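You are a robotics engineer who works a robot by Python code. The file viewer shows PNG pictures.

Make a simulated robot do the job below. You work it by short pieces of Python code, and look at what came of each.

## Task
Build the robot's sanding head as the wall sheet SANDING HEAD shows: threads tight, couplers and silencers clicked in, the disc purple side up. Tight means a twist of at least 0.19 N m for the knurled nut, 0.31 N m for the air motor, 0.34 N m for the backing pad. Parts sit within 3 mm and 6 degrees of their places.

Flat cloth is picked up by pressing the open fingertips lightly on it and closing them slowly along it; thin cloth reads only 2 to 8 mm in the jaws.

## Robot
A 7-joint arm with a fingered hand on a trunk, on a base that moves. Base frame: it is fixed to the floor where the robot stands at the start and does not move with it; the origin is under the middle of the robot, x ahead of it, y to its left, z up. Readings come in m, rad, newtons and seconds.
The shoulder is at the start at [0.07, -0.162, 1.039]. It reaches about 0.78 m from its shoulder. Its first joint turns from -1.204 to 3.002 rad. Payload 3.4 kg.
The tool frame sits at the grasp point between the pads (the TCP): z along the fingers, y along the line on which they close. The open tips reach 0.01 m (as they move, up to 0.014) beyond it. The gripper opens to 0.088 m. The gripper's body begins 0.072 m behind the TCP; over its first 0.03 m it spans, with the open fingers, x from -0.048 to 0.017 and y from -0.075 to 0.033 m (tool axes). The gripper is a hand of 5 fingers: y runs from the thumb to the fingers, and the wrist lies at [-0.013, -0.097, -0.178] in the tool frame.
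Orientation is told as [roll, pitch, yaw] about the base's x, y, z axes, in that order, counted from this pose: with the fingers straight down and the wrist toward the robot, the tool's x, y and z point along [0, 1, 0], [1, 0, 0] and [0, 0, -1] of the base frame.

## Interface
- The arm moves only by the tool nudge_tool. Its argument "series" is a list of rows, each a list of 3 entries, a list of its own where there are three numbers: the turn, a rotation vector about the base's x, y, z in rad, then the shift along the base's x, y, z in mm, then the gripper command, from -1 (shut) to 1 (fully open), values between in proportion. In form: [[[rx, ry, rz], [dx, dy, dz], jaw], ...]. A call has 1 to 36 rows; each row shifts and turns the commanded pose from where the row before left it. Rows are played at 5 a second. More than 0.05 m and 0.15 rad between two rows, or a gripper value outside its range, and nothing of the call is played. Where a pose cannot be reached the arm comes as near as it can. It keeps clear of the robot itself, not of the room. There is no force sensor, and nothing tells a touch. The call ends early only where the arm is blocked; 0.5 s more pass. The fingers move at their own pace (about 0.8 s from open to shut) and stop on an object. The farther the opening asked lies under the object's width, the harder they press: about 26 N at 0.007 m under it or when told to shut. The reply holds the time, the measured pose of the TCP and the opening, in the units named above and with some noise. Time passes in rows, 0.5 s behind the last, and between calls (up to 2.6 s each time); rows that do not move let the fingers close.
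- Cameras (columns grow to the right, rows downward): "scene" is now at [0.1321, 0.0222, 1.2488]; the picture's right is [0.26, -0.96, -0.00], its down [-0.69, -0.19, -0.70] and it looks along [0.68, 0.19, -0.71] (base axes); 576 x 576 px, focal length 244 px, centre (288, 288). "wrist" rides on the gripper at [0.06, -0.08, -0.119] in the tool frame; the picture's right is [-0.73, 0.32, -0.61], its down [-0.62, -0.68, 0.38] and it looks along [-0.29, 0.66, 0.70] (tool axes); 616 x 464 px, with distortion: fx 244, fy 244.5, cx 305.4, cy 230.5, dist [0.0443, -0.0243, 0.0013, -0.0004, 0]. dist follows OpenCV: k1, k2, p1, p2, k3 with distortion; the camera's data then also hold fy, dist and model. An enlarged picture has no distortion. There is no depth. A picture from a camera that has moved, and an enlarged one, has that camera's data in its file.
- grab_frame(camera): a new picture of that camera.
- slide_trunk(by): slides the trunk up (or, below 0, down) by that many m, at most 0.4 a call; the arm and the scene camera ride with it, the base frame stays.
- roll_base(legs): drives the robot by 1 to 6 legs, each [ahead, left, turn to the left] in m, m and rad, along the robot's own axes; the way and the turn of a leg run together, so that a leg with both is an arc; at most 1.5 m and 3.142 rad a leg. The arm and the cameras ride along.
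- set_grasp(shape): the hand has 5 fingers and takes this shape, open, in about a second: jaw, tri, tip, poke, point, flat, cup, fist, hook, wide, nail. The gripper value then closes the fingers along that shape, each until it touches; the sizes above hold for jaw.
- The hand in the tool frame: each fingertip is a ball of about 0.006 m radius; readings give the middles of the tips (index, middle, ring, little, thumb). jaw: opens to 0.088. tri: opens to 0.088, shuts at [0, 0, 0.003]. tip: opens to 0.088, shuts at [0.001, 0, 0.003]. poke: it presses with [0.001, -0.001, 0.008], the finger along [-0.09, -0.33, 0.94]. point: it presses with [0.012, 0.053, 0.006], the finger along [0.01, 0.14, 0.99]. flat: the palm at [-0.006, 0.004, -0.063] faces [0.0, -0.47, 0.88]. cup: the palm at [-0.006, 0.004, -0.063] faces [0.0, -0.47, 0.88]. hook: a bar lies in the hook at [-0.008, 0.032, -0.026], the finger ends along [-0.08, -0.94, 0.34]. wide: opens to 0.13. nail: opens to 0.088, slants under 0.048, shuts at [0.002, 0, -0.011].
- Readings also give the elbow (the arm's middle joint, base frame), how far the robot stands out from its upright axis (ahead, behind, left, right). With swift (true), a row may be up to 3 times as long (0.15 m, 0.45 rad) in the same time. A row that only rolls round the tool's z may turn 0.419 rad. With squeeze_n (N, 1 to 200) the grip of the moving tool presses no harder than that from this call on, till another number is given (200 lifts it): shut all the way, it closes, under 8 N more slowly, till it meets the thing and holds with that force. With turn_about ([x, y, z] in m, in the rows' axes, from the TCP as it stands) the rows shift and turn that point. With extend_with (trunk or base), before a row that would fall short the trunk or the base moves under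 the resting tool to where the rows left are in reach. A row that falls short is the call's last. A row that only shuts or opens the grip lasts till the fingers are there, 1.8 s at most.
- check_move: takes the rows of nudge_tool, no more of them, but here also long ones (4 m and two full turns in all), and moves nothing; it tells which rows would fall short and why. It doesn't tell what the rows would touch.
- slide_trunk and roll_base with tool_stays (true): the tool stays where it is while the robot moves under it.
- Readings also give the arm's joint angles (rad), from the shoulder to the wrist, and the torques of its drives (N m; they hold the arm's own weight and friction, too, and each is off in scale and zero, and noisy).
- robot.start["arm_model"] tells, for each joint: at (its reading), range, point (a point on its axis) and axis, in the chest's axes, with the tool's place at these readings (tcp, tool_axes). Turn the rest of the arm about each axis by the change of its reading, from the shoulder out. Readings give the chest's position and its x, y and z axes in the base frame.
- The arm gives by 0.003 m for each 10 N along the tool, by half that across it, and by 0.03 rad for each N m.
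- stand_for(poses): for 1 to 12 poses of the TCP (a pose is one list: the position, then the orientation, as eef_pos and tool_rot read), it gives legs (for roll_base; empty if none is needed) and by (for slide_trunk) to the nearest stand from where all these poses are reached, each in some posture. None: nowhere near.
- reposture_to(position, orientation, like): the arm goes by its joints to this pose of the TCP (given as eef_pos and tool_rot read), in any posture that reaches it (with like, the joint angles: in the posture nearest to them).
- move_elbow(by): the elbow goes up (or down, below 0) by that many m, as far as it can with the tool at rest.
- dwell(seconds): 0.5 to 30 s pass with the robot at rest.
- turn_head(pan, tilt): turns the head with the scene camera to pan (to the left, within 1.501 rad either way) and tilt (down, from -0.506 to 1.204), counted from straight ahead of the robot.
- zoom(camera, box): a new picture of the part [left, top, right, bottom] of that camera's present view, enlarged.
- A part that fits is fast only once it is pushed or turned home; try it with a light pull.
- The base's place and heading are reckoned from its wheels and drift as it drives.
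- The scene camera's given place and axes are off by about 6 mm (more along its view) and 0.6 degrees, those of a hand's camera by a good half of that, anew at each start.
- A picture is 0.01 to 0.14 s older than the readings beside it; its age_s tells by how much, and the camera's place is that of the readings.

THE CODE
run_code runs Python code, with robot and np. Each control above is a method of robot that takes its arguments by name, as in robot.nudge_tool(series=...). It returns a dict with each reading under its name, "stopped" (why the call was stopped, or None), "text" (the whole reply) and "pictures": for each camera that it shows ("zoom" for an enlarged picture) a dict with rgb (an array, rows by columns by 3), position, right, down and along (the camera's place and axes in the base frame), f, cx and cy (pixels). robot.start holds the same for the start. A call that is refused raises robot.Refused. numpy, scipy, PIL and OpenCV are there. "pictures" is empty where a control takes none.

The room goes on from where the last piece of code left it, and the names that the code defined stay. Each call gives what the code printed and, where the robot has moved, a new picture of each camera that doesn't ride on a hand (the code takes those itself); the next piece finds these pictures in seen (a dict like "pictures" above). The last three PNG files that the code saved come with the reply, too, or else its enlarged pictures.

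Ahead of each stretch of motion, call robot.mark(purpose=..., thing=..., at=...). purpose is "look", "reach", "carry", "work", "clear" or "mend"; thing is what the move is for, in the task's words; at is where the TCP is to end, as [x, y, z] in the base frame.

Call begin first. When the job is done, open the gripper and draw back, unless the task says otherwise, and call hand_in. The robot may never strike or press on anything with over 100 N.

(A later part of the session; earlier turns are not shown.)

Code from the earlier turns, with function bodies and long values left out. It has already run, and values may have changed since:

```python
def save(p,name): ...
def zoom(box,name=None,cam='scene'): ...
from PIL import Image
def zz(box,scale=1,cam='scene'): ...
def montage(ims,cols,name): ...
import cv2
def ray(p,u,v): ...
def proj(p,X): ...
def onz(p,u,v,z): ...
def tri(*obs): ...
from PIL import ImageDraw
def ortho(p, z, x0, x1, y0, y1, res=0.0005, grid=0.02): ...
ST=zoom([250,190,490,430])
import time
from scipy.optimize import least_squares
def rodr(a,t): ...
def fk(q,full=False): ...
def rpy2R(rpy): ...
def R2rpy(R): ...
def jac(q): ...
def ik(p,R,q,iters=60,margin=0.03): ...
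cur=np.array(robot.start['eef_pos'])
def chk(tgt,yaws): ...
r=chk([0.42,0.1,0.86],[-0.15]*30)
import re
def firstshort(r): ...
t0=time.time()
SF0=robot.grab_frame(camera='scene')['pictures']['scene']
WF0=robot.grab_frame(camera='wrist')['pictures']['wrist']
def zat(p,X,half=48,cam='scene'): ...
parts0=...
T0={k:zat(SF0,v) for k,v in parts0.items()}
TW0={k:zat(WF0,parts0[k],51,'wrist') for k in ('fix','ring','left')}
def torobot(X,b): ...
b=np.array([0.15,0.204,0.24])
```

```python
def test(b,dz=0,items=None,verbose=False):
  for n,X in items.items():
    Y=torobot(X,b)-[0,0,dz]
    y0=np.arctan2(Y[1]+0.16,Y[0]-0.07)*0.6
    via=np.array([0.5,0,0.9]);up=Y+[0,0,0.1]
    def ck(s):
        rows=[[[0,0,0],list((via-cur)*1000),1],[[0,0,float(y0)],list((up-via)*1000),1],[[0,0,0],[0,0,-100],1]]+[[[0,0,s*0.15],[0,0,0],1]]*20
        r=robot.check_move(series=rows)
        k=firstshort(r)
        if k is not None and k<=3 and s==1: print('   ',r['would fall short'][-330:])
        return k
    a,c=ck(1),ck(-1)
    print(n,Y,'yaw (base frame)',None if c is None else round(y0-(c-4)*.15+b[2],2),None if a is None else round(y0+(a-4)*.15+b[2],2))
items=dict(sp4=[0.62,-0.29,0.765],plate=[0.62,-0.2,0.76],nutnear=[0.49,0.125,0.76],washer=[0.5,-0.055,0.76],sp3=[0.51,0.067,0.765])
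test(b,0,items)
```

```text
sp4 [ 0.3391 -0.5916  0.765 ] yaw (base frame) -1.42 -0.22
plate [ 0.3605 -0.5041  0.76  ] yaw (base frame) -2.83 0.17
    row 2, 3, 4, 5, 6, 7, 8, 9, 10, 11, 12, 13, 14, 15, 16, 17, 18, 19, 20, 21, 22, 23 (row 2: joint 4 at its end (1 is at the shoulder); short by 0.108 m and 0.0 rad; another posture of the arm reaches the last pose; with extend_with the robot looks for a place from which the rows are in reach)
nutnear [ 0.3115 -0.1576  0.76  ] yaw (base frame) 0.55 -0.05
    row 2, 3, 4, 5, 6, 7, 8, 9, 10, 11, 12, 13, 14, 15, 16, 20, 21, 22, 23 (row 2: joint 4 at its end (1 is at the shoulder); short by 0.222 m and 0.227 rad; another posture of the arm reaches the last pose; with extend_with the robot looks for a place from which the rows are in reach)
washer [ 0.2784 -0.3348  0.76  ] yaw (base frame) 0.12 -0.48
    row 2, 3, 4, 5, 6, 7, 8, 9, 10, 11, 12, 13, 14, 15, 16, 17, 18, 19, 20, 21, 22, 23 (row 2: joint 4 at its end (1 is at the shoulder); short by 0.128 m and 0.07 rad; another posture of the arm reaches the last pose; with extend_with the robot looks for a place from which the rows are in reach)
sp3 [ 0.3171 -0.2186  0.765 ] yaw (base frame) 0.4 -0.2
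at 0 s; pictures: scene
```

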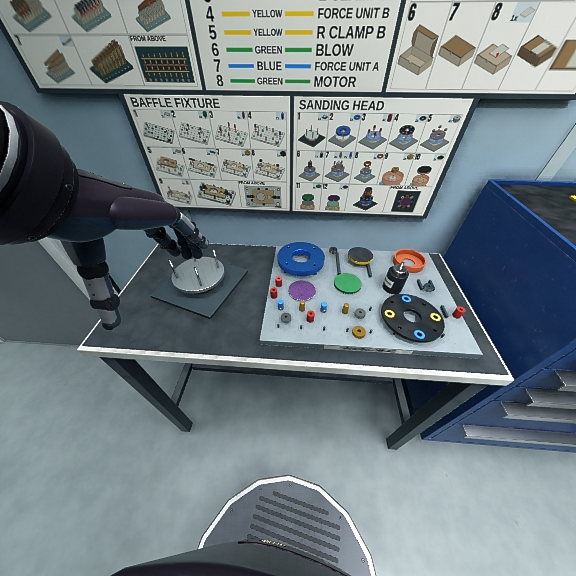

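```python
items=dict(fix=[0.566,0.407,0.85],fixN=[0.52,0.372,0.85],fixF=[0.612,0.444,0.85],fixtop=[0.566,0.407,0.97],ring=[0.77,0.15,0.77],nutfar=[0.79,0.05,0.76],guard=[0.81,-0.19,0.765],sp4=[0.62,-0.29,0.765],plate=[0.62,-0.2,0.76],nutnear=[0.49,0.125,0.76],washer=[0.5,-0.055,0.76],sp3=[0.51,0.067,0.765])
def uv2b(u,v,h): return np.array([u*.981-v*.195,u*.195+v*.981,h])
for b,dz in ((uv2b(0.15,0.16,0.24),0.12),(uv2b(0.15,0.16,0.24),0.2)):
    print(b,dz); test(b,dz,items)
```

```text
[0.1159 0.1862 0.24  ] 0.12
fix [0.4896 0.1075 0.73  ] yaw (base frame) -0.77 1.78
fixN [0.4366 0.0844 0.73  ] yaw (base frame) -1.06 1.94
fixF [0.5431 0.1325 0.73  ] yaw (base frame) -0.48 1.32
fixtop [0.4896 0.1075 0.85  ] yaw (base frame) -0.62 1.48
ring [ 0.6267 -0.1906  0.65  ] yaw (base frame) -1.14 0.66
nutfar [ 0.6224 -0.2925  0.64  ] yaw (base frame) -1.25 0.4
    , 8, 9, 10, 11, 12, 13, 14, 15, 16, 17, 18, 19, 20, 21, 22, 23 (row 3: joint 7 at its end (1 is at the shoulder); short by 0.1 m and 0.0 rad; no clear posture reaches the last pose from here; it does with the base 0.212 m ahead and -0.212 to the left; with extend_with the robot looks for a place from which the rows are in reach)
guard [ 0.5847 -0.5304  0.645 ] yaw (base frame) 0.02 -0.28
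sp4 [ 0.3764 -0.5824  0.645 ] yaw (base frame) -2.43 -0.18
plate [ 0.3978 -0.495   0.64  ] yaw (base frame) -2.64 0.21
    row 2, 3, 4, 5, 12, 13, 14, 15, 16, 17, 18, 19, 20, 21, 22, 23 (row 2: joint 4 at its end (1 is at the shoulder); short by 0.056 m and 0.0 rad; another posture of the arm reaches the last pose; with extend_with the robot looks for a place from which the rows are in reach)
nutnear [ 0.3488 -0.1484  0.64  ] yaw (base frame) 0.57 -0.03
    row 2, 3, 14, 15, 16, 17, 18, 19, 20, 21, 22, 23 (row 2: joint 4 at its end (1 is at the shoulder); short by 0.169 m and 0.157 rad; another posture of the arm reaches the last pose; with extend_with the robot looks for a place from which the rows are in reach)
washer [ 0.3157 -0.3256  0.64  ] yaw (base frame) 0.18 -0.42
    row 2, 3, 4, 12, 13, 14, 15, 16, 17, 18, 19, 20, 21, 22, 23 (row 2: joint 4 at its end (1 is at the shoulder); short by 0.063 m and 0.017 rad; another posture of the arm reaches the last pose; with extend_with the robot looks for a place from which the rows are in reach)
sp3 [ 0.3544 -0.2095  0.645 ] yaw (base frame) 0.44 -0.16
[0.1159 0.1862 0.24  ] 0.2
fix [0.4896 0.1075 0.65  ] yaw (base frame) -0.77 1.63
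fixN [0.4366 0.0844 0.65  ] yaw (base frame) -1.06 1.94
fixF [0.5431 0.1325 0.65  ] yaw (base frame) -0.48 1.17
fixtop [0.4896 0.1075 0.77  ] yaw (base frame) -0.77 1.48
ring [ 0.6267 -0.1906  0.57  ] yaw (base frame) -0.69 0.51
nutfar [ 0.6224 -0.2925  0.56  ] yaw (base frame) -0.65 0.25
     9, 10, 11, 12, 13, 14, 15, 16, 17, 18, 19, 20, 21, 22, 23 (row 2: joint 7 at its end (1 is at the shoulder); short by 0.025 m and 0.017 rad; no clear posture reaches the last pose from here; it does with the base 0.212 m ahead and -0.212 to the left; with extend_with the robot looks for a place from which the rows are in reach)
guard [ 0.5847 -0.5304  0.565 ] yaw (base frame) 0.17 -0.43
sp4 [ 0.3764 -0.5824  0.565 ] yaw (base frame) -1.98 0.27
plate [ 0.3978 -0.495   0.56  ] yaw (base frame) -2.34 0.96
    row 2, 3, 4, 5, 6, 7, 8, 14, 15, 16, 17, 18, 19, 20, 21, 22, 23 (row 2: joint 5 at its end (1 is at the shoulder); short by 0.05 m and 0.0 rad; another posture of the arm reaches the last pose; with extend_with the robot looks for a place from which the rows are in reach)
nutnear [ 0.3488 -0.1484  0.56  ] yaw (base frame) 0.57 -0.03
    row 2, 3, 14, 15, 16, 17, 18, 19, 20, 21, 22, 23 (row 2: joint 5 at its end (1 is at the shoulder); short by 0.096 m and 0.07 rad; another posture of the arm reaches the last pose; with extend_with the robot looks for a place from which the rows are in reach)
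washer [ 0.3157 -0.3256  0.56  ] yaw (base frame) 0.18 -0.42
    row 2, 3, 4, 5, 6, 14, 15, 16, 17, 18, 19, 20, 21, 22, 23 (row 2: joint 5 at its end (1 is at the shoulder); short by 0.056 m and 0.017 rad; another posture of the arm reaches the last pose; with extend_with the robot looks for a place from which the rows are in reach)
sp3 [ 0.3544 -0.2095  0.565 ] yaw (base frame) 0.44 -0.16
at 0 s; pictures: scene
```

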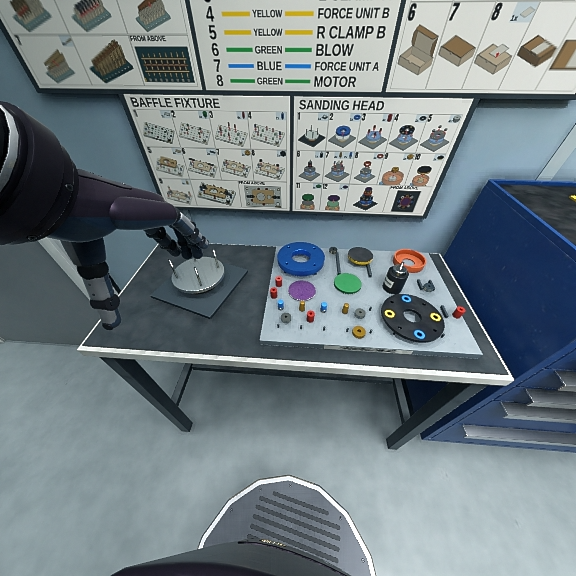

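```python
def scan(b,dz,items,yaws=(-1.2,-0.8,-0.4,0,0.4,0.8,1.2)):
  for n,X in items.items():
    Y=torobot(X,b)-[0,0,dz]; out=[]
    via=torobot([0.566,0.407,0.92],b)-[0,0,dz]
    for yw in yaws:
        y0=yw-b[2];up=Y+[0,0,0.08]
        rows=[[[0,0,0.3],list((via-cur)*1000),1],[[0,0,float(y0-0.3)],list((up-via)*1000),1],[[0,0,0],[0,0,-80],1]]
        r=robot.check_move(series=rows)
        out.append('%.1f'%yw if firstshort(r) is None else ' - ')
    print(n.ljust(8),Y,' '.join(out))
it2={k:items[k] for k in ('ring','nutfar','guard','sp4','plate','nutnear','washer','sp3')}
it2['guard']=[0.80,-0.18,0.765]; it2['nutfar']=[0.79,0.05,0.76]
for b,dz in ((uv2b(0.10,0.14,0.22),0.0),(uv2b(0.10,0.14,0.22),0.07)):
    print(b,dz); scan(b,dz,it2)
    test(b,dz,{k:items[k] for k in ('fix','fixN','fixF','fixtop')})
```

```text
[0.0708 0.1568 0.22  ] 0.0
ring     [ 0.6809 -0.1593  0.77  ]  -  -0.8 -0.4 0.0 0.4  -   - 
nutfar   [ 0.6785 -0.2612  0.76  ]  -  -0.8 -0.4 0.0  -   -   - 
guard    [ 0.6381 -0.4879  0.765 ]  -  -0.8 -0.4  -   -   -   - 
sp4      [ 0.4384 -0.5559  0.765 ] -1.2 -0.8 -0.4  -   -   -   - 
plate    [ 0.4581 -0.4681  0.76  ] -1.2 -0.8 -0.4 0.0  -   -   - 
nutnear  [ 0.4021 -0.1226  0.76  ] -1.2 -0.8 -0.4 0.0 0.4 0.8 1.2
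washer   [ 0.3726 -0.3004  0.76  ]  -   -   -  0.0 0.4  -   - 
sp3      [ 0.409  -0.1835  0.765 ] -1.2 -0.8 -0.4 0.0 0.4 0.8  - 
fix [0.5379 0.1361 0.85  ] yaw (base frame) -0.49 1.31
fixN [0.4853 0.1119 0.85  ] yaw (base frame) -0.63 1.47
fixF [0.5908 0.1621 0.85  ] yaw (base frame) -0.2 1.15
fixtop [0.5379 0.1361 0.97  ] yaw (base frame) -0.34 1.31
[0.0708 0.1568 0.22  ] 0.07
ring     [ 0.6809 -0.1593  0.7   ]  -   -  -0.4 0.0 0.4  -   - 
nutfar   [ 0.6785 -0.2612  0.69  ]  -  -0.8 -0.4 0.0  -   -   - 
guard    [ 0.6381 -0.4879  0.695 ]  -   -   -   -   -   -   - 
sp4      [ 0.4384 -0.5559  0.695 ] -1.2 -0.8 -0.4  -   -   -   - 
plate    [ 0.4581 -0.4681  0.69  ] -1.2 -0.8 -0.4 0.0  -   -   - 
nutnear  [ 0.4021 -0.1226  0.69  ] -1.2 -0.8 -0.4 0.0 0.4 0.8 1.2
washer   [ 0.3726 -0.3004  0.69  ]  -   -  -0.4 0.0 0.4  -   - 
sp3      [ 0.409  -0.1835  0.695 ] -1.2 -0.8 -0.4 0.0 0.4 0.8  - 
fix [0.5379 0.1361 0.78  ] yaw (base frame) -0.49 1.31
fixN [0.4853 0.1119 0.78  ] yaw (base frame) -0.78 1.77
fixF [0.5908 0.1621 0.78  ] yaw (base frame) -0.2 1.15
fixtop [0.5379 0.1361 0.9   ] yaw (base frame) -0.49 1.31
at 0 s; pictures: scene
```

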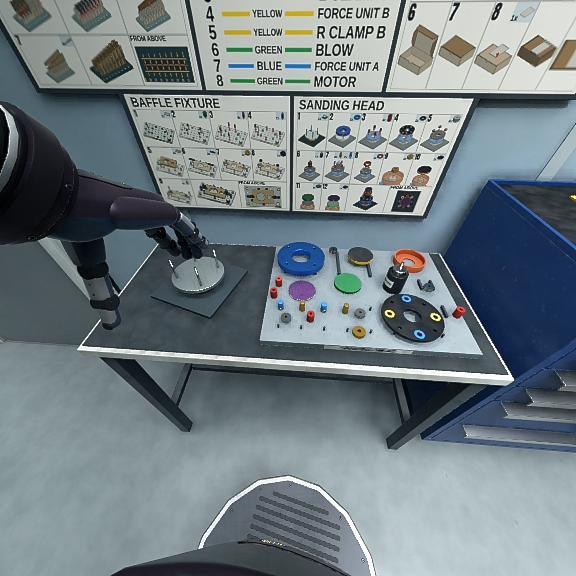

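```python
b=uv2b(0.12,0.185,0.24); th=b[2]
V=np.array([[np.sin(th)/th,-(1-np.cos(th))/th],[(1-np.cos(th))/th,np.sin(th)/th]])
leg=np.linalg.solve(V,b[:2]); print(b,leg)
c,s=np.cos(th),np.sin(th)
robot.mark(purpose='reach',thing='stand at the bench, in reach of the blue ring and the base',at=[float(b[0]+c*cur[0]-s*cur[1]),float(b[1]+s*cur[0]+c*cur[1]),1.08])
r=robot.roll_base(legs=[[float(leg[0]),float(leg[1]),float(th)]]); print(r['text'])
r=robot.turn_head(pan=-0.2,tilt=0.82); print(r['text'])
SF=robot.grab_frame(camera='scene')['pictures']['scene']; WF=robot.grab_frame(camera='wrist')['pictures']['wrist']; save(WF,'a.png')
```

```text
[0.0816 0.2049 0.24  ] [0.1058 0.1941]
clock: 2.0
eef_pos: [0.2934, 0.4606, 1.0806]
tool_rot: [-0.001, 0.0, 0.238]
width: 0.0875
shape: jaw
fingertips: [[0.0054, 0.0486, 0.0027], [-0.0089, 0.0501, 0.0033], [-0.023, 0.0503, 0.0], [-0.0365, 0.0478, -0.0153], [0.0003, -0.0503, 0.0008]]
joint angles: [2.723, -0.209, -1.58, 1.677, -1.086, 1.41, -1.297]
joint torques: [3.46, 8.51, 2.43, -4.61, -0.52, 0.16, -0.01]
elbow: [0.2815, 0.1786, 1.309]
trunk travel left (down, up): [-0.525, 0.415]
robot x, y, heading: [0.0821, 0.2054, 0.235]
stands out: [0.332, 0.261, 0.278, 0.261]
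chest position: [0.0801, 0.2029, 1.0384]
chest axes: [[0.9721, 0.2345, -0.0003], [-0.2345, 0.9721, -0.0003], [0.0002, 0.0004, 1.0]]
head pan, tilt: [0.267, 0.794]
clock: 3.4
eef_pos: [0.2933, 0.4601, 1.0808]
tool_rot: [0.001, 0.0, 0.238]
width: 0.0875
shape: jaw
fingertips: [[0.0054, 0.0486, 0.0027], [-0.0089, 0.0501, 0.0033], [-0.023, 0.0503, 0.0], [-0.0365, 0.0478, -0.0153], [0.0003, -0.0503, 0.0008]]
joint angles: [2.723, -0.209, -1.58, 1.677, -1.086, 1.41, -1.297]
joint torques: [3.86, 8.63, 2.41, -4.61, -0.56, 0.13, -0.07]
elbow: [0.2815, 0.1786, 1.309]
trunk travel left (down, up): [-0.525, 0.415]
robot x, y, heading: [0.0822, 0.2055, 0.235]
stands out: [0.332, 0.261, 0.278, 0.261]
chest position: [0.08, 0.2025, 1.0384]
chest axes: [[0.9721, 0.2345, 0.0], [-0.2345, 0.9721, 0.0002], [0.0001, -0.0002, 1.0]]
head pan, tilt: [-0.201, 0.822]
at 3 s; pictures: scene, a.png
```

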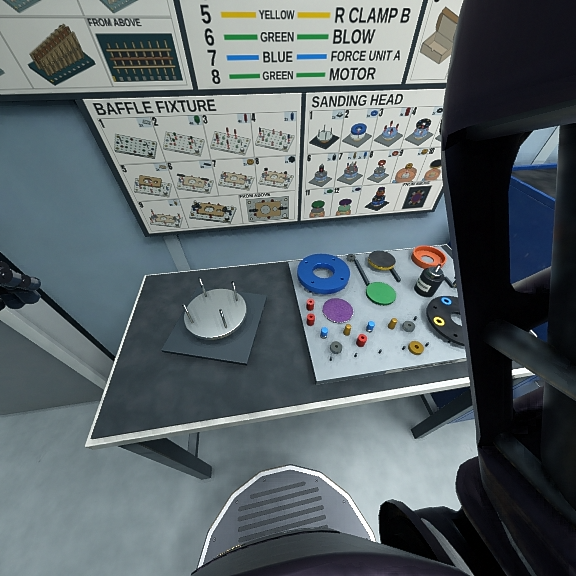

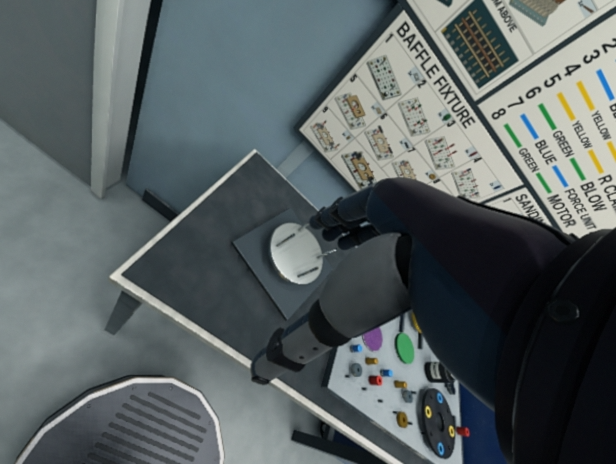

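```python
T1={k:zat(SF,v) for k,v in parts0.items()}
TW1={k:zat(WF,parts0[k],51,'wrist') for k in ('fix','left','mid','motor','plate')}
I=lambda p:Image.fromarray(p['rgb'])
montage([I(T1['fix']),I(T1['ring']),I(TW1['fix']),I(T1['left'])],2,'a.png')
montage([I(TW1['mid']),I(TW1['motor']),I(TW1['plate']),I(T1['pad'])],2,'b.png')
print({k:v for k,v in T1['fix'].items() if k!='rgb'})
```

```text
{'position': array([0.2128, 0.2173, 1.2466]), 'right': array([ 0.0362, -0.9993, -0.0002]), 'down': array([-0.7317, -0.0264, -0.6812]), 'along': array([ 0.6807,  0.0248, -0.7321]), 'f': 1460.8, 'cx': 739.2, 'cy': 183.6, 'age_s': 0.119}
at 3 s; pictures: a.png, b.png
```

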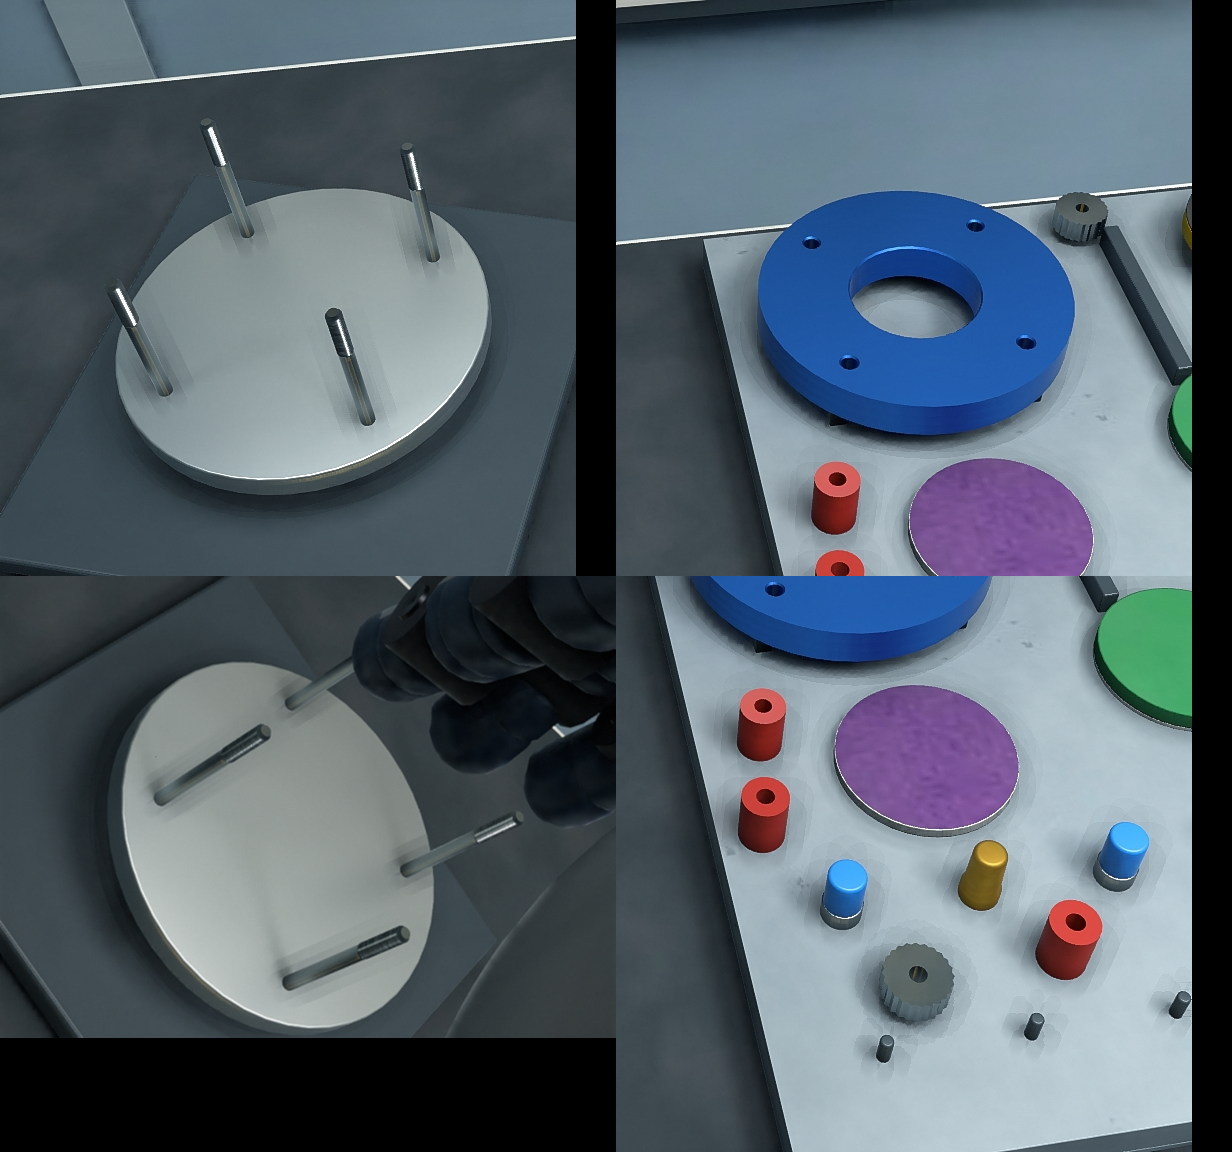

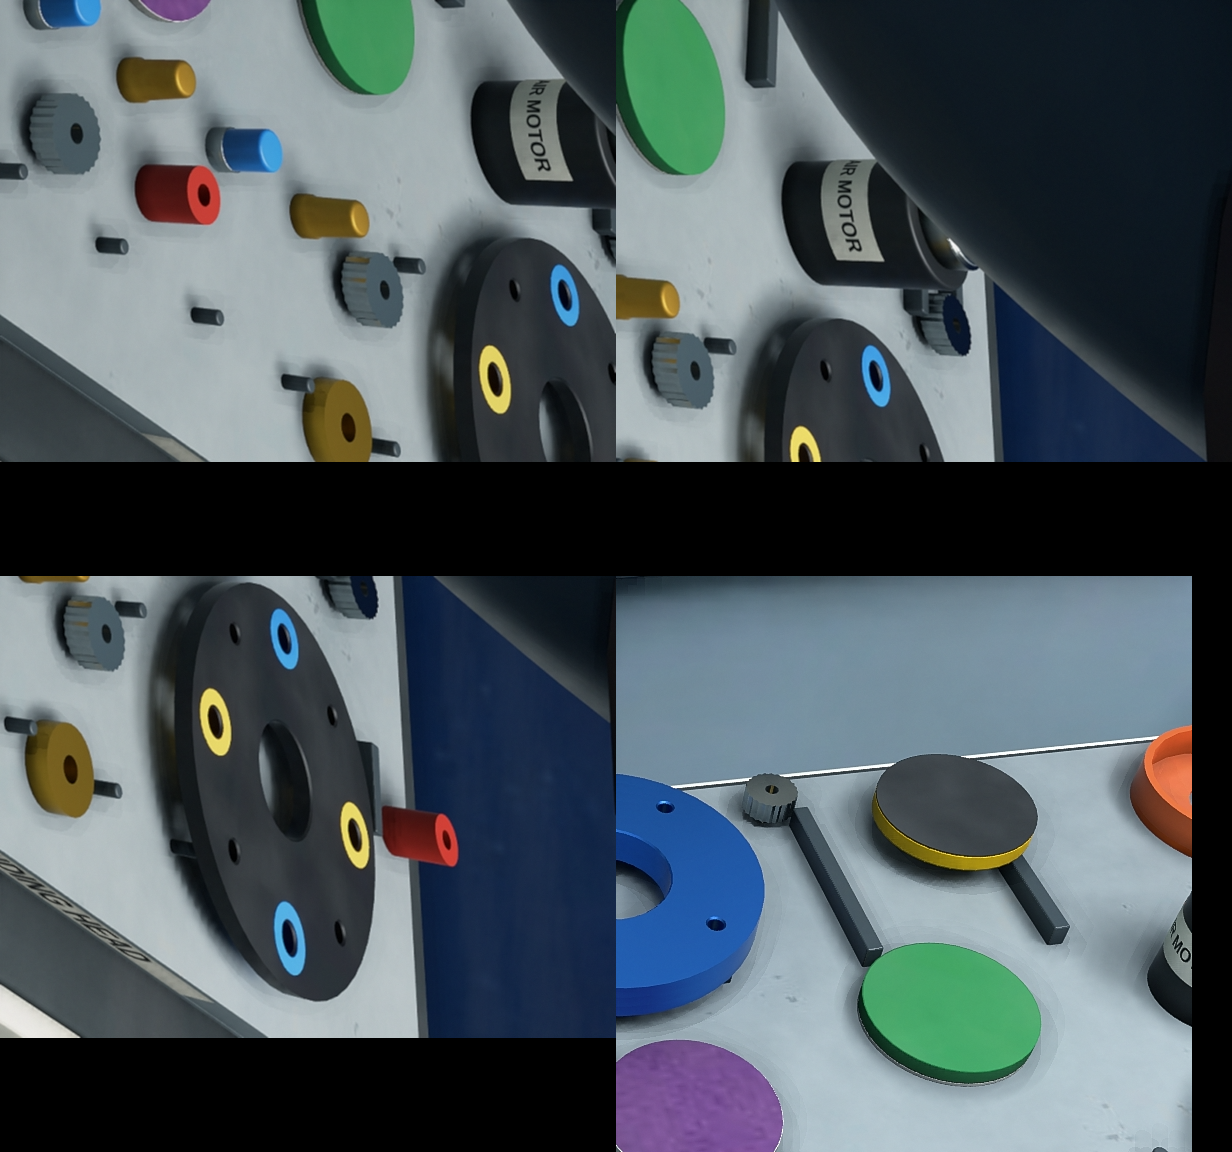

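```python
from scipy.ndimage import map_coordinates,gaussian_filter
def basis(n):
    n=np.array(n,float);n/=np.linalg.norm(n);a=np.array([1.,0,0])-n*n[0];a/=np.linalg.norm(a);return a,np.cross(n,a),n
def circ(c,r,n=(0,0,1),t=None):
    if t is None:t=np.linspace(0,2*np.pi,90,endpoint=False)
    a,b,_=basis(n);return np.array(c)+r*(np.outer(np.cos(t),a)+np.outer(np.sin(t),b))
def rays(p,uv):
    uv=np.atleast_2d(uv)
    if p.get('dist') is not None:
        K=np.array([[p['f'],0,p['cx']],[0,p.get('fy',p['f']),p['cy']],[0,0,1.]])
        xy=cv2.undistortPoints(uv.reshape(-1,1,2).astype(float),K,np.array(p['dist'],float))[:,0]
    else: xy=(uv-[p['cx'],p['cy']])/p['f']
    d=p['along']+np.outer(xy[:,0],p['right'])+np.outer(xy[:,1],p['down']);return d/np.linalg.norm(d,axis=1)[:,None]
def onplane(p,uv,c,n=(0,0,1)):
    d=rays(p,uv);n=np.array(n,float);return p['position']+d*(((np.array(c)-p['position'])@n)/(d@n))[:,None]
def smooth(p,s=0.8):
    k='_sm%.1f'%s
    if k not in p:p[k]=gaussian_filter(p['rgb'].astype(np.float32),(s,s,0))
    return p[k]
def edges(p,c,r,n=(0,0,1),win=5,t=None,pol=None,minmag=3):
    if t is None:t=np.linspace(0,2*np.pi,90,endpoint=False)
    uv=proj(p,circ(c,r,n,t));tg=proj(p,circ(c,r,n,t+1e-3))-uv;nr=np.stack([tg[:,1],-tg[:,0]],1);nr/=np.linalg.norm(nr,axis=1)[:,None]
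    sg=np.sign(((proj(p,circ(c,r*1.01,n,t))-uv)*nr).sum(1));nr*=sg[:,None]
    s=np.arange(-win-.5,win+.51,0.5);P=uv[:,None]+s[None,:,None]*nr[:,None];im=smooth(p)
    V=np.stack([map_coordinates(im[...,k],[P[...,1],P[...,0]],order=1,mode='nearest') for k in range(3)],-1)
    G=V[:,2:]-V[:,:-2]
    g=np.linalg.norm(G,axis=2) if pol is None else G@(np.array(pol,float)/np.linalg.norm(pol))
    k=g.argmax(1);i=np.arange(len(t));H,W=im.shape[:2]
    ok=(k>0)&(k<g.shape[1]-1)&(g[i,k]>minmag)&(uv[:,0]>3)&(uv[:,0]<W-4)&(uv[:,1]>3)&(uv[:,1]<H-4)
    k=np.clip(k,1,g.shape[1]-2);a,b_,c_=g[i,k-1],g[i,k],g[i,k+1];d=0.5*(a-c_)/np.where(a-2*b_+c_==0,-1,a-2*b_+c_)
    off=s[1:-1][k]+0.5*np.clip(d,-1,1)
    return (uv+off[:,None]*nr)[ok]
def fitc(p,c,r,n=(0,0,1),wins=(8,4,2.5),t=None,pol=None,fixr=False,minmag=3):
    c=np.array(c,float);a,b,nn=basis(n)
    for w in wins:
        E=edges(p,c,r,n,w,t,pol,minmag)
        if len(E)<6:return None
        X=onplane(p,E,c,nn);xy=np.stack([(X-c)@a,(X-c)@b],1);px=np.linalg.norm(c-p['position'])/p['f']
        f=lambda v:(np.hypot(*(xy-v[:2]).T)-(r if fixr else v[2]))/px
        s=least_squares(f,[0,0,r],loss='cauchy',f_scale=max(0.5,w/5),x_scale=px)
        c=c+s.x[0]*a+s.x[1]*b
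        if not fixr:r=s.x[2]
    res=f(s.x);inl=np.abs(res)<1.2
    return dict(c=c,r=r,uv=proj(p,c)[0],E=E[inl],Eo=E[~inl],rms=float(np.sqrt(np.mean(res[inl]**2))) if inl.any() else 9,n=int(inl.sum()),nrm=nn)
def draw(p,fits=(),circles=(),pts=(),scale=1,crop=None):
    im=Image.fromarray(p['rgb']);x0=y0=0
    if crop is not None: x0,y0=int(crop[0]),int(crop[1]); im=im.crop([int(v) for v in crop])
    if scale!=1:im=im.resize((int(im.width*scale),int(im.height*scale)),Image.BICUBIC)
    d=ImageDraw.Draw(im);T=lambda uv:(np.atleast_2d(uv)-[x0,y0]+0.5)*scale-0.5
    for f in fits:
        if f is None:continue
        for u,v in T(f['E']):d.point((u,v),fill=(0,255,0))
        for u,v in T(f['Eo']) if len(f['Eo']) else []:d.point((u,v),fill=(255,0,255))
        u,v=T(f['uv'])[0];d.line([(u-2,v),(u+2,v)],fill=(255,255,0));d.line([(u,v-2),(u,v+2)],fill=(255,255,0))
    for cc in circles:
        for u,v in T(proj(p,circ(*cc))):d.point((u,v),fill=(255,255,0))
    for X in pts:
        u,v=T(proj(p,X))[0];d.line([(u-3,v),(u+3,v)],fill=(0,255,255));d.line([(u,v-3),(u,v+3)],fill=(0,255,255))
    return im
# first guesses
G={'flange':([0.5658,0.4075,0.782],0.074),'ringO':([0.720,0.1415,0.783],0.074),'ringI':([0.720,0.1415,0.783],0.029)}
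ims=[]
for nm,p in (('S0',T0['fix']),('W0',TW0['fix']),('S1',T1['fix']),('W1',TW1['fix'])):
    f=fitc(p,*G['flange'],wins=(25,12,5,3)); print(nm,f['c'],f['r'],f['rms'],f['n']); ims.append(draw(p,[f]))
montage(ims,2,'a.png');ims=[]
for nm,p in (('S0',T0['ring']),('W0',TW0['ring']),('S1',T1['ring'])):
    f=fitc(p,*G['ringO'],wins=(12,5,3));g=fitc(p,*G['ringI'],wins=(12,5,3)); print(nm,f['c'],f['r'],f['rms'],f['n'],g['c'],g['r']); ims.append(draw(p,[f,g]))
montage(ims,2,'b.png')
```

```text
S0 [0.5657 0.4078 0.782 ] 0.0727102613448627 0.2521159656103463 81
W0 [0.5667 0.4082 0.782 ] 0.07270413286242686 0.2892874967412789 87
S1 [0.5634 0.4038 0.782 ] 0.07261350589108595 0.2291761762650277 85
W1 [0.5649 0.401  0.782 ] 0.07250812199082571 0.3397977988585737 88
S0 [0.7184 0.1414 0.783 ] 0.0730793262277712 0.23274958332314957 87 [0.7175 0.1411 0.783 ] 0.03044067052294376
W0 [0.7207 0.142  0.783 ] 0.07300959933622587 0.2828443877032009 87 [0.7197 0.1421 0.783 ] 0.03031666410408076
S1 [0.7152 0.1364 0.783 ] 0.07309093612812945 0.24758944671162086 87 [0.7143 0.1364 0.783 ] 0.0304559342939202
at 3 s; pictures: a.png, b.png
```

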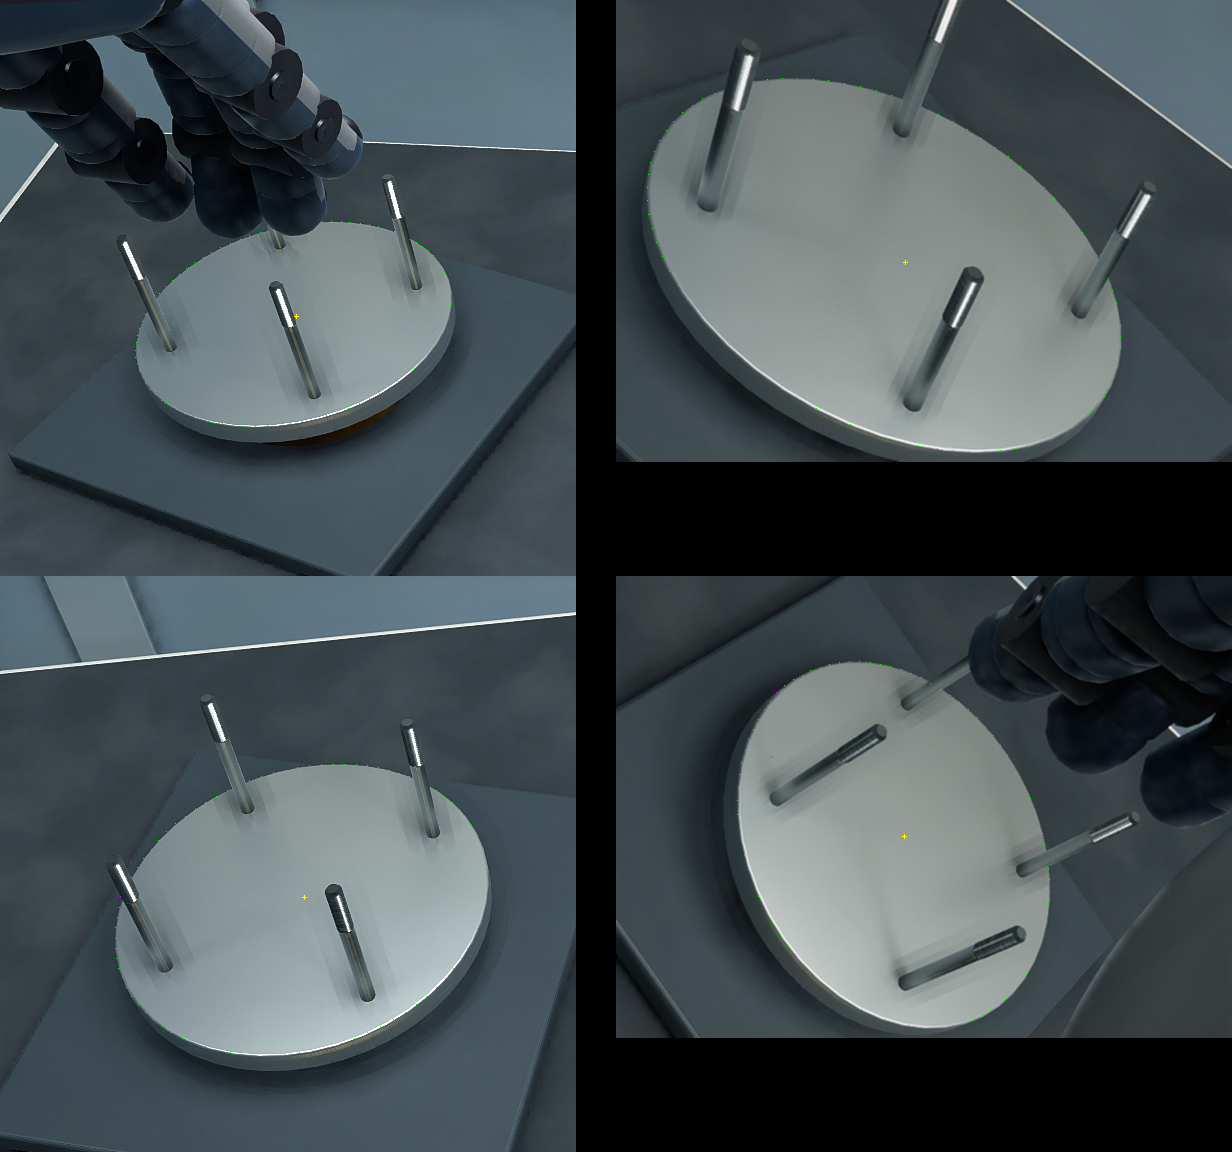

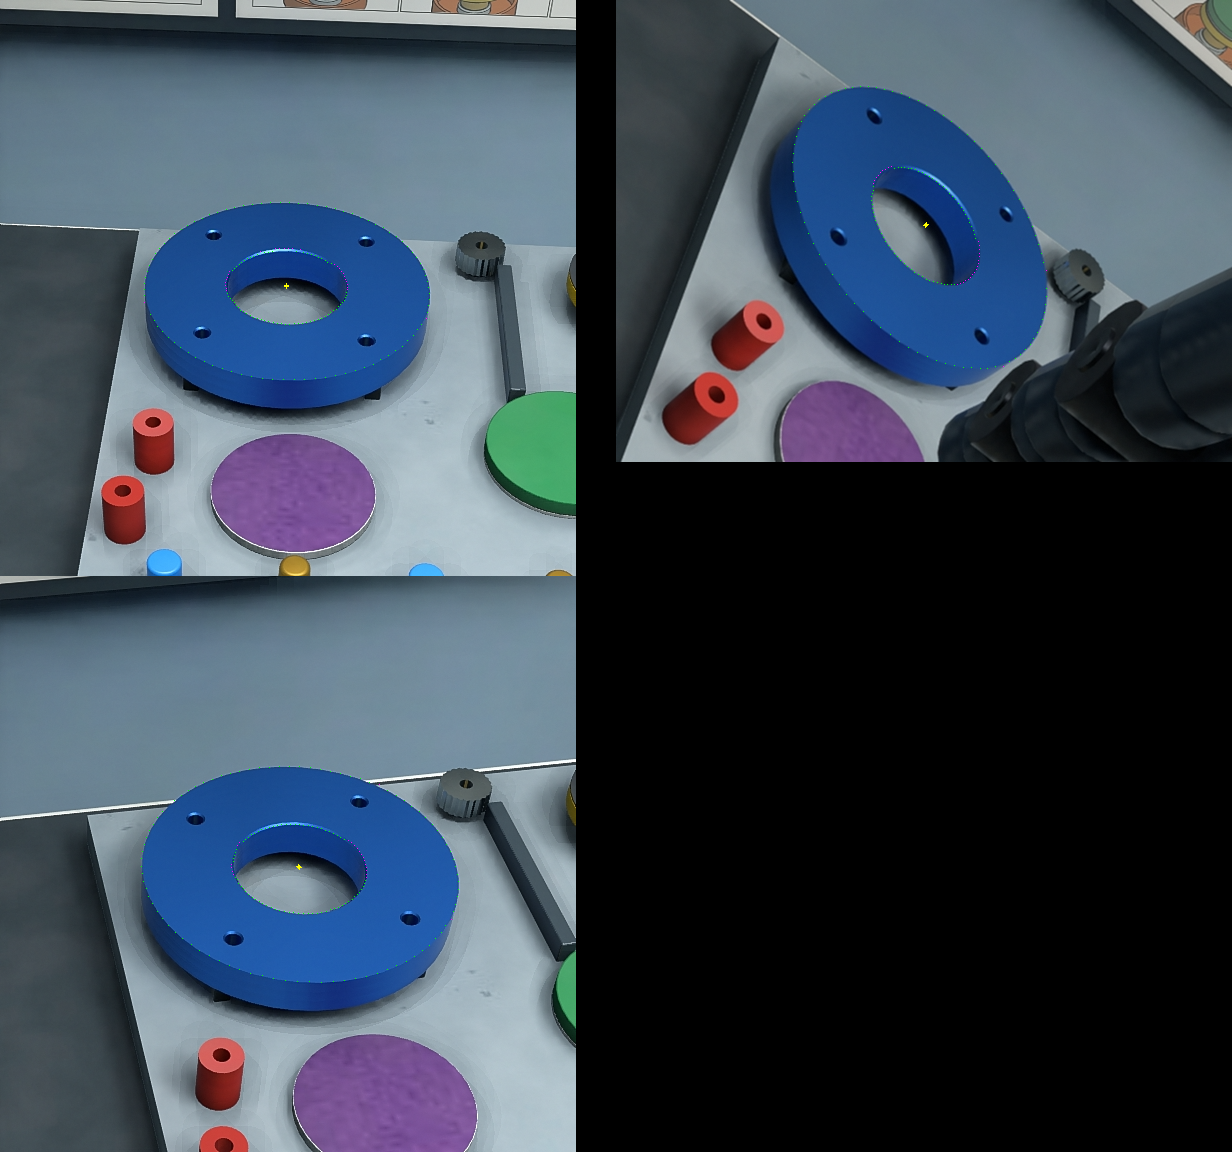

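```python
views={'S0':list(T0.values()),'W0':list(TW0.values()),'S1':list(T1.values()),'W1':list(TW1.values())}
def at(u,v,z,p=ST): return onz(p,u,v,z)
def fromortho(c,r,z):  # pixel in first ortho picture (z=0.752 plane) -> point at height z
    X=np.array([0.9-r*0.0006,0.26-c*0.0006,0.752]);o=ST['position'];return o+(X-o)*(z-o[2])/(X[2]-o[2])
F={'flange':([0.5658,0.4078,0.782],0.0727),'ringO':([0.7184,0.1414,0.783],0.073),
 'sp1':(fromortho(119,443,0.7785),0.009),'sp2':(fromortho(118,525,0.7785),0.009),'sp3':(fromortho(317,618,0.7785),0.009),'sp4':(fromortho(948,421,0.7785),0.009),
 'purple':(fromortho(249,490,0.756),0.038),'green':(fromortho(452,381,0.763),0.038),'pad':(fromortho(498,138,0.778),0.038),
 'washer':(fromortho(524,654,0.762),0.015),'pB1':(fromortho(721,418,0.768),0.0118),'pB2':(fromortho(759,607,0.768),0.0118),'pY1':(fromortho(645,529,0.768),0.0118),'pY2':(fromortho(834,496,0.768),0.0118),'plate':(fromortho(739,513,0.768),0.073)}
def best(vn,X,r):
    bp=None;bd=1e9
    for p in views[vn]:
        uv=proj(p,circ(X,r));H,W=p['rgb'].shape[:2]
        d=np.max(np.abs(uv-[W/2,H/2])/[W/2,H/2])
        if d<bd:bd,bp=d,p
    return bp,bd
OFF={'S0':[0,0,0],'W0':[0.001,0.0005,0],'S1':[-0.003,-0.005,0],'W1':[-0.001,-0.007,0]}
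fits={};ims=[]
for n,(X,r) in F.items():
    for vn in views:
        X1=np.array(X)+OFF[vn];p,d=best(vn,X1,r)
        if d>1.25 or (vn,n) in (('W0','green'),('W1','ringO'),('W1','purple'),('W0','washer'),('S1','pY2'),('S1','sp4'),('W1','pad'),('W1','sp1'),('W1','sp2')):continue
        f=fitc(p,X1,r,wins=(10,5,2.5) if r<0.02 else (14,6,3))
        if f is None:continue
        fits[vn,n]=(p,f);print(n,vn,f['c'],round(f['r'],4),round(f['rms'],2),f['n'])
        uv=proj(p,circ(f['c'],r));h=max(np.ptp(uv,axis=0))*0.6+6;u,v=uv.mean(0)
        im=draw(p,[f],scale=200/(2*h),crop=[u-h,v-h,u+h,v+h]);ImageDraw.Draw(im).text((2,2),n+' '+vn,fill=(255,255,0));ims.append(im)
montage(ims,7,'a.png')
```

```text
flange S0 [0.5657 0.4078 0.782 ] 0.0727 0.25 81
flange W0 [0.5667 0.4082 0.782 ] 0.0727 0.29 87
flange S1 [0.5634 0.4038 0.782 ] 0.0726 0.23 85
flange W1 [0.5649 0.401  0.782 ] 0.0725 0.34 88
ringO S0 [0.7184 0.1414 0.783 ] 0.0731 0.23 87
ringO W0 [0.7207 0.142  0.783 ] 0.073 0.28 87
ringO S1 [0.7152 0.1364 0.783 ] 0.0731 0.25 87
sp1 S0 [0.6067 0.1796 0.7785] 0.0096 0.27 85
sp1 W0 [0.609  0.1797 0.7785] 0.0096 0.2 84
sp1 S1 [0.6037 0.1752 0.7785] 0.0096 0.22 86
sp2 S0 [0.5603 0.1797 0.7785] 0.0096 0.25 83
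sp2 W0 [0.5627 0.1794 0.7785] 0.0096 0.22 84
sp2 S1 [0.5574 0.1755 0.7785] 0.0096 0.23 85
sp3 S0 [0.5076 0.0671 0.7785] 0.0096 0.24 86
sp3 W0 [0.5108 0.0666 0.7785] 0.0096 0.18 82
sp3 S1 [0.5044 0.0631 0.7785] 0.0096 0.26 86
sp3 W1 [0.5091 0.0594 0.7785] 0.0096 0.2 84
sp4 S0 [ 0.6191 -0.2913  0.7785] 0.0097 0.19 89
sp4 W1 [ 0.6228 -0.298   0.7785] 0.0097 0.15 90
purple S0 [0.602  0.1103 0.756 ] 0.0384 0.37 72
purple W0 [0.6044 0.1093 0.756 ] 0.0387 0.46 75
purple S1 [0.5982 0.105  0.756 ] 0.0387 0.49 80
green S0 [ 0.6593 -0.0106  0.763 ] 0.0386 0.3 86
green S1 [ 0.6558 -0.0153  0.763 ] 0.0386 0.32 87
green W1 [ 0.6609 -0.0175  0.763 ] 0.0385 0.22 65
pad S0 [ 0.78   -0.0358  0.778 ] 0.0388 0.42 89
pad W0 [ 0.7983 -0.0414  0.778 ] 0.0452 0.57 12
pad S1 [ 0.7767 -0.0405  0.778 ] 0.0388 0.41 81
washer S0 [ 0.4993 -0.0536  0.762 ] 0.0152 0.18 88
washer S1 [ 0.4956 -0.0582  0.762 ] 0.0152 0.17 88
washer W1 [ 0.5015 -0.0628  0.762 ] 0.0152 0.26 79
pB1 S0 [ 0.6322 -0.1664  0.768 ] 0.0117 0.24 90
pB1 S1 [ 0.6332 -0.171   0.768 ] 0.0114 0.54 30
pB1 W1 [ 0.6348 -0.1791  0.768 ] 0.0116 0.25 90
pB2 S0 [ 0.5224 -0.1886  0.768 ] 0.0117 0.22 90
pB2 W1 [ 0.5252 -0.2034  0.768 ] 0.0116 0.26 90
pY1 S0 [ 0.5677 -0.1226  0.768 ] 0.0118 0.24 90
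pY1 S1 [ 0.5655 -0.1279  0.768 ] 0.0089 0.55 43
pY1 W1 [ 0.5717 -0.1316  0.768 ] 0.012 0.57 31
pY2 S0 [ 0.5869 -0.2321  0.768 ] 0.0117 0.23 90
pY2 W1 [ 0.5901 -0.2442  0.768 ] 0.0116 0.25 90
plate S0 [ 0.5771 -0.1769  0.768 ] 0.0727 0.74 38
plate S1 [ 0.5736 -0.1832  0.768 ] 0.0722 0.56 40
plate W1 [ 0.5802 -0.1911  0.768 ] 0.0718 0.64 33
at 3 s; pictures: a.png
```

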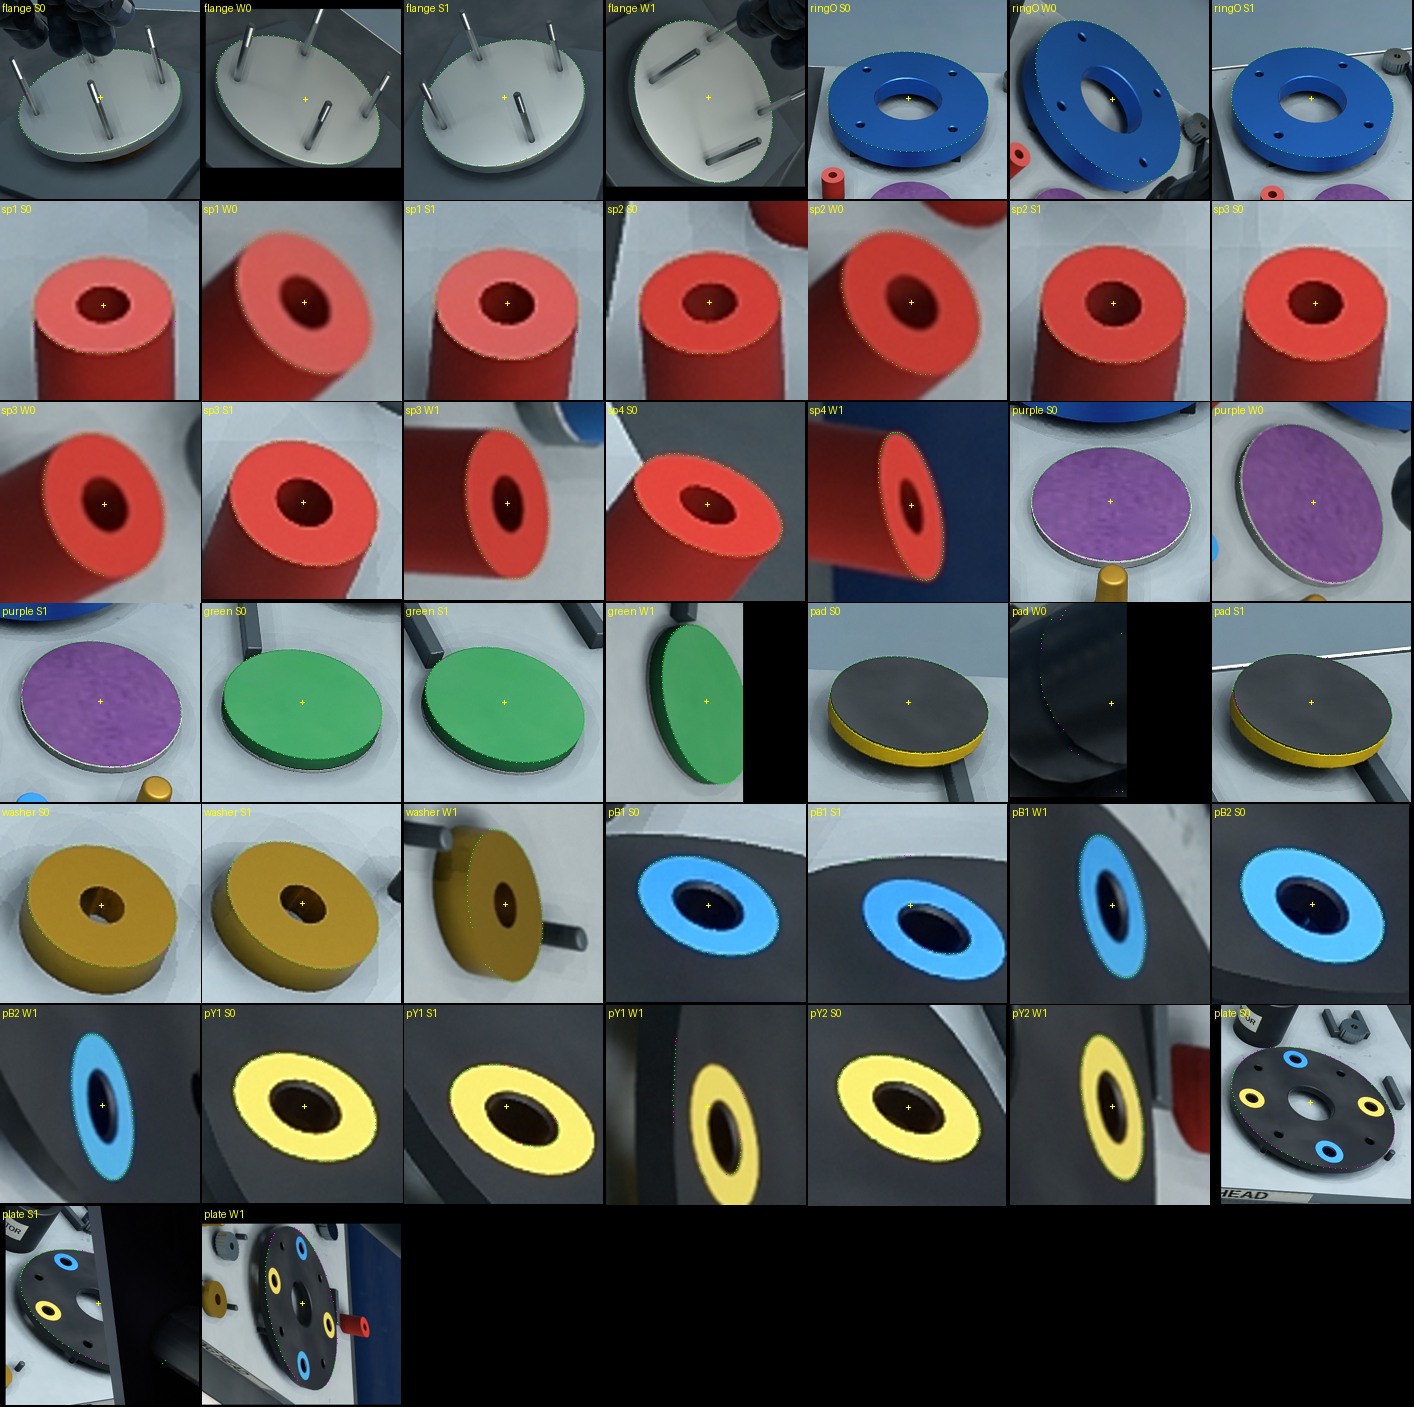

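```python
for k in [k for k in fits if k[1] in('plate','pB1','pB2','pY1','pY2') or k==('W0','pad')]: del fits[k]
zP=0.7735
for n,(cc,rr,r) in dict(pB1=(721,418,.0116),pB2=(759,607,.0116),pY1=(645,529,.0116),pY2=(834,496,.0116)).items():
    X=fromortho(cc,rr,zP);F[n]=(X,r)
    for vn in ('S0','S1','W1'):
        if vn=='S1' and n in('pY2','pB2'):continue
        X1=X+OFF[vn]+([0.004,0,0] if vn=='W1' else 0);p,d=best(vn,X1,r)
        f=fitc(p,X1,r,wins=(8,5,2.5),pol=(0,-1,-1) if n[1]=='B' else (-1,-1,0));fits[vn,n]=(p,f);print(n,vn,f['c'],round(f['r'],4),round(f['rms'],2),f['n'])
studs0={'L':[0.5305,0.4530],'N':[0.5205,0.3720],'R':[0.6015,0.3625],'F':[0.6115,0.4435]}
ims=[]
for vn,p in (('S0',T0['fix']),('W0',TW0['fix']),('S1',T1['fix']),('W1',TW1['fix'])):
    for n,xy in studs0.items():
        X=np.r_[xy,0.845]+(fits[vn,'flange'][1]['c']-[0.566,0.4078,0.782]);u,v=np.round(proj(p,X)[0])
        im=draw(p,pts=[X],scale=5,crop=[u-25,v-25,u+25,v+25]);ImageDraw.Draw(im).text((2,2),'%s %s %d %d'%(n,vn,u-25,v-25),fill=(255,255,0));ims.append(im)
montage(ims,4,'a.png')
```

```text
pB1 S0 [ 0.6265 -0.1643  0.7735] 0.0115 0.24 90
pB1 S1 [ 0.6229 -0.1685  0.7735] 0.0115 0.25 90
pB1 W1 [ 0.6293 -0.1705  0.7735] 0.0114 0.25 90
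pB2 S0 [ 0.5179 -0.1862  0.7735] 0.0116 0.22 90
pB2 W1 [ 0.5211 -0.1944  0.7735] 0.0115 0.26 90
pY1 S0 [ 0.5627 -0.1209  0.7735] 0.0116 0.24 90
pY1 S1 [ 0.5588 -0.1257  0.7735] 0.0116 0.22 90
pY1 W1 [ 0.5653 -0.1297  0.7735] 0.0115 0.22 90
pY2 S0 [ 0.5817 -0.2292  0.7735] 0.0116 0.23 90
pY2 W1 [ 0.5852 -0.2347  0.7735] 0.0115 0.24 90
at 3 s; pictures: a.png
```

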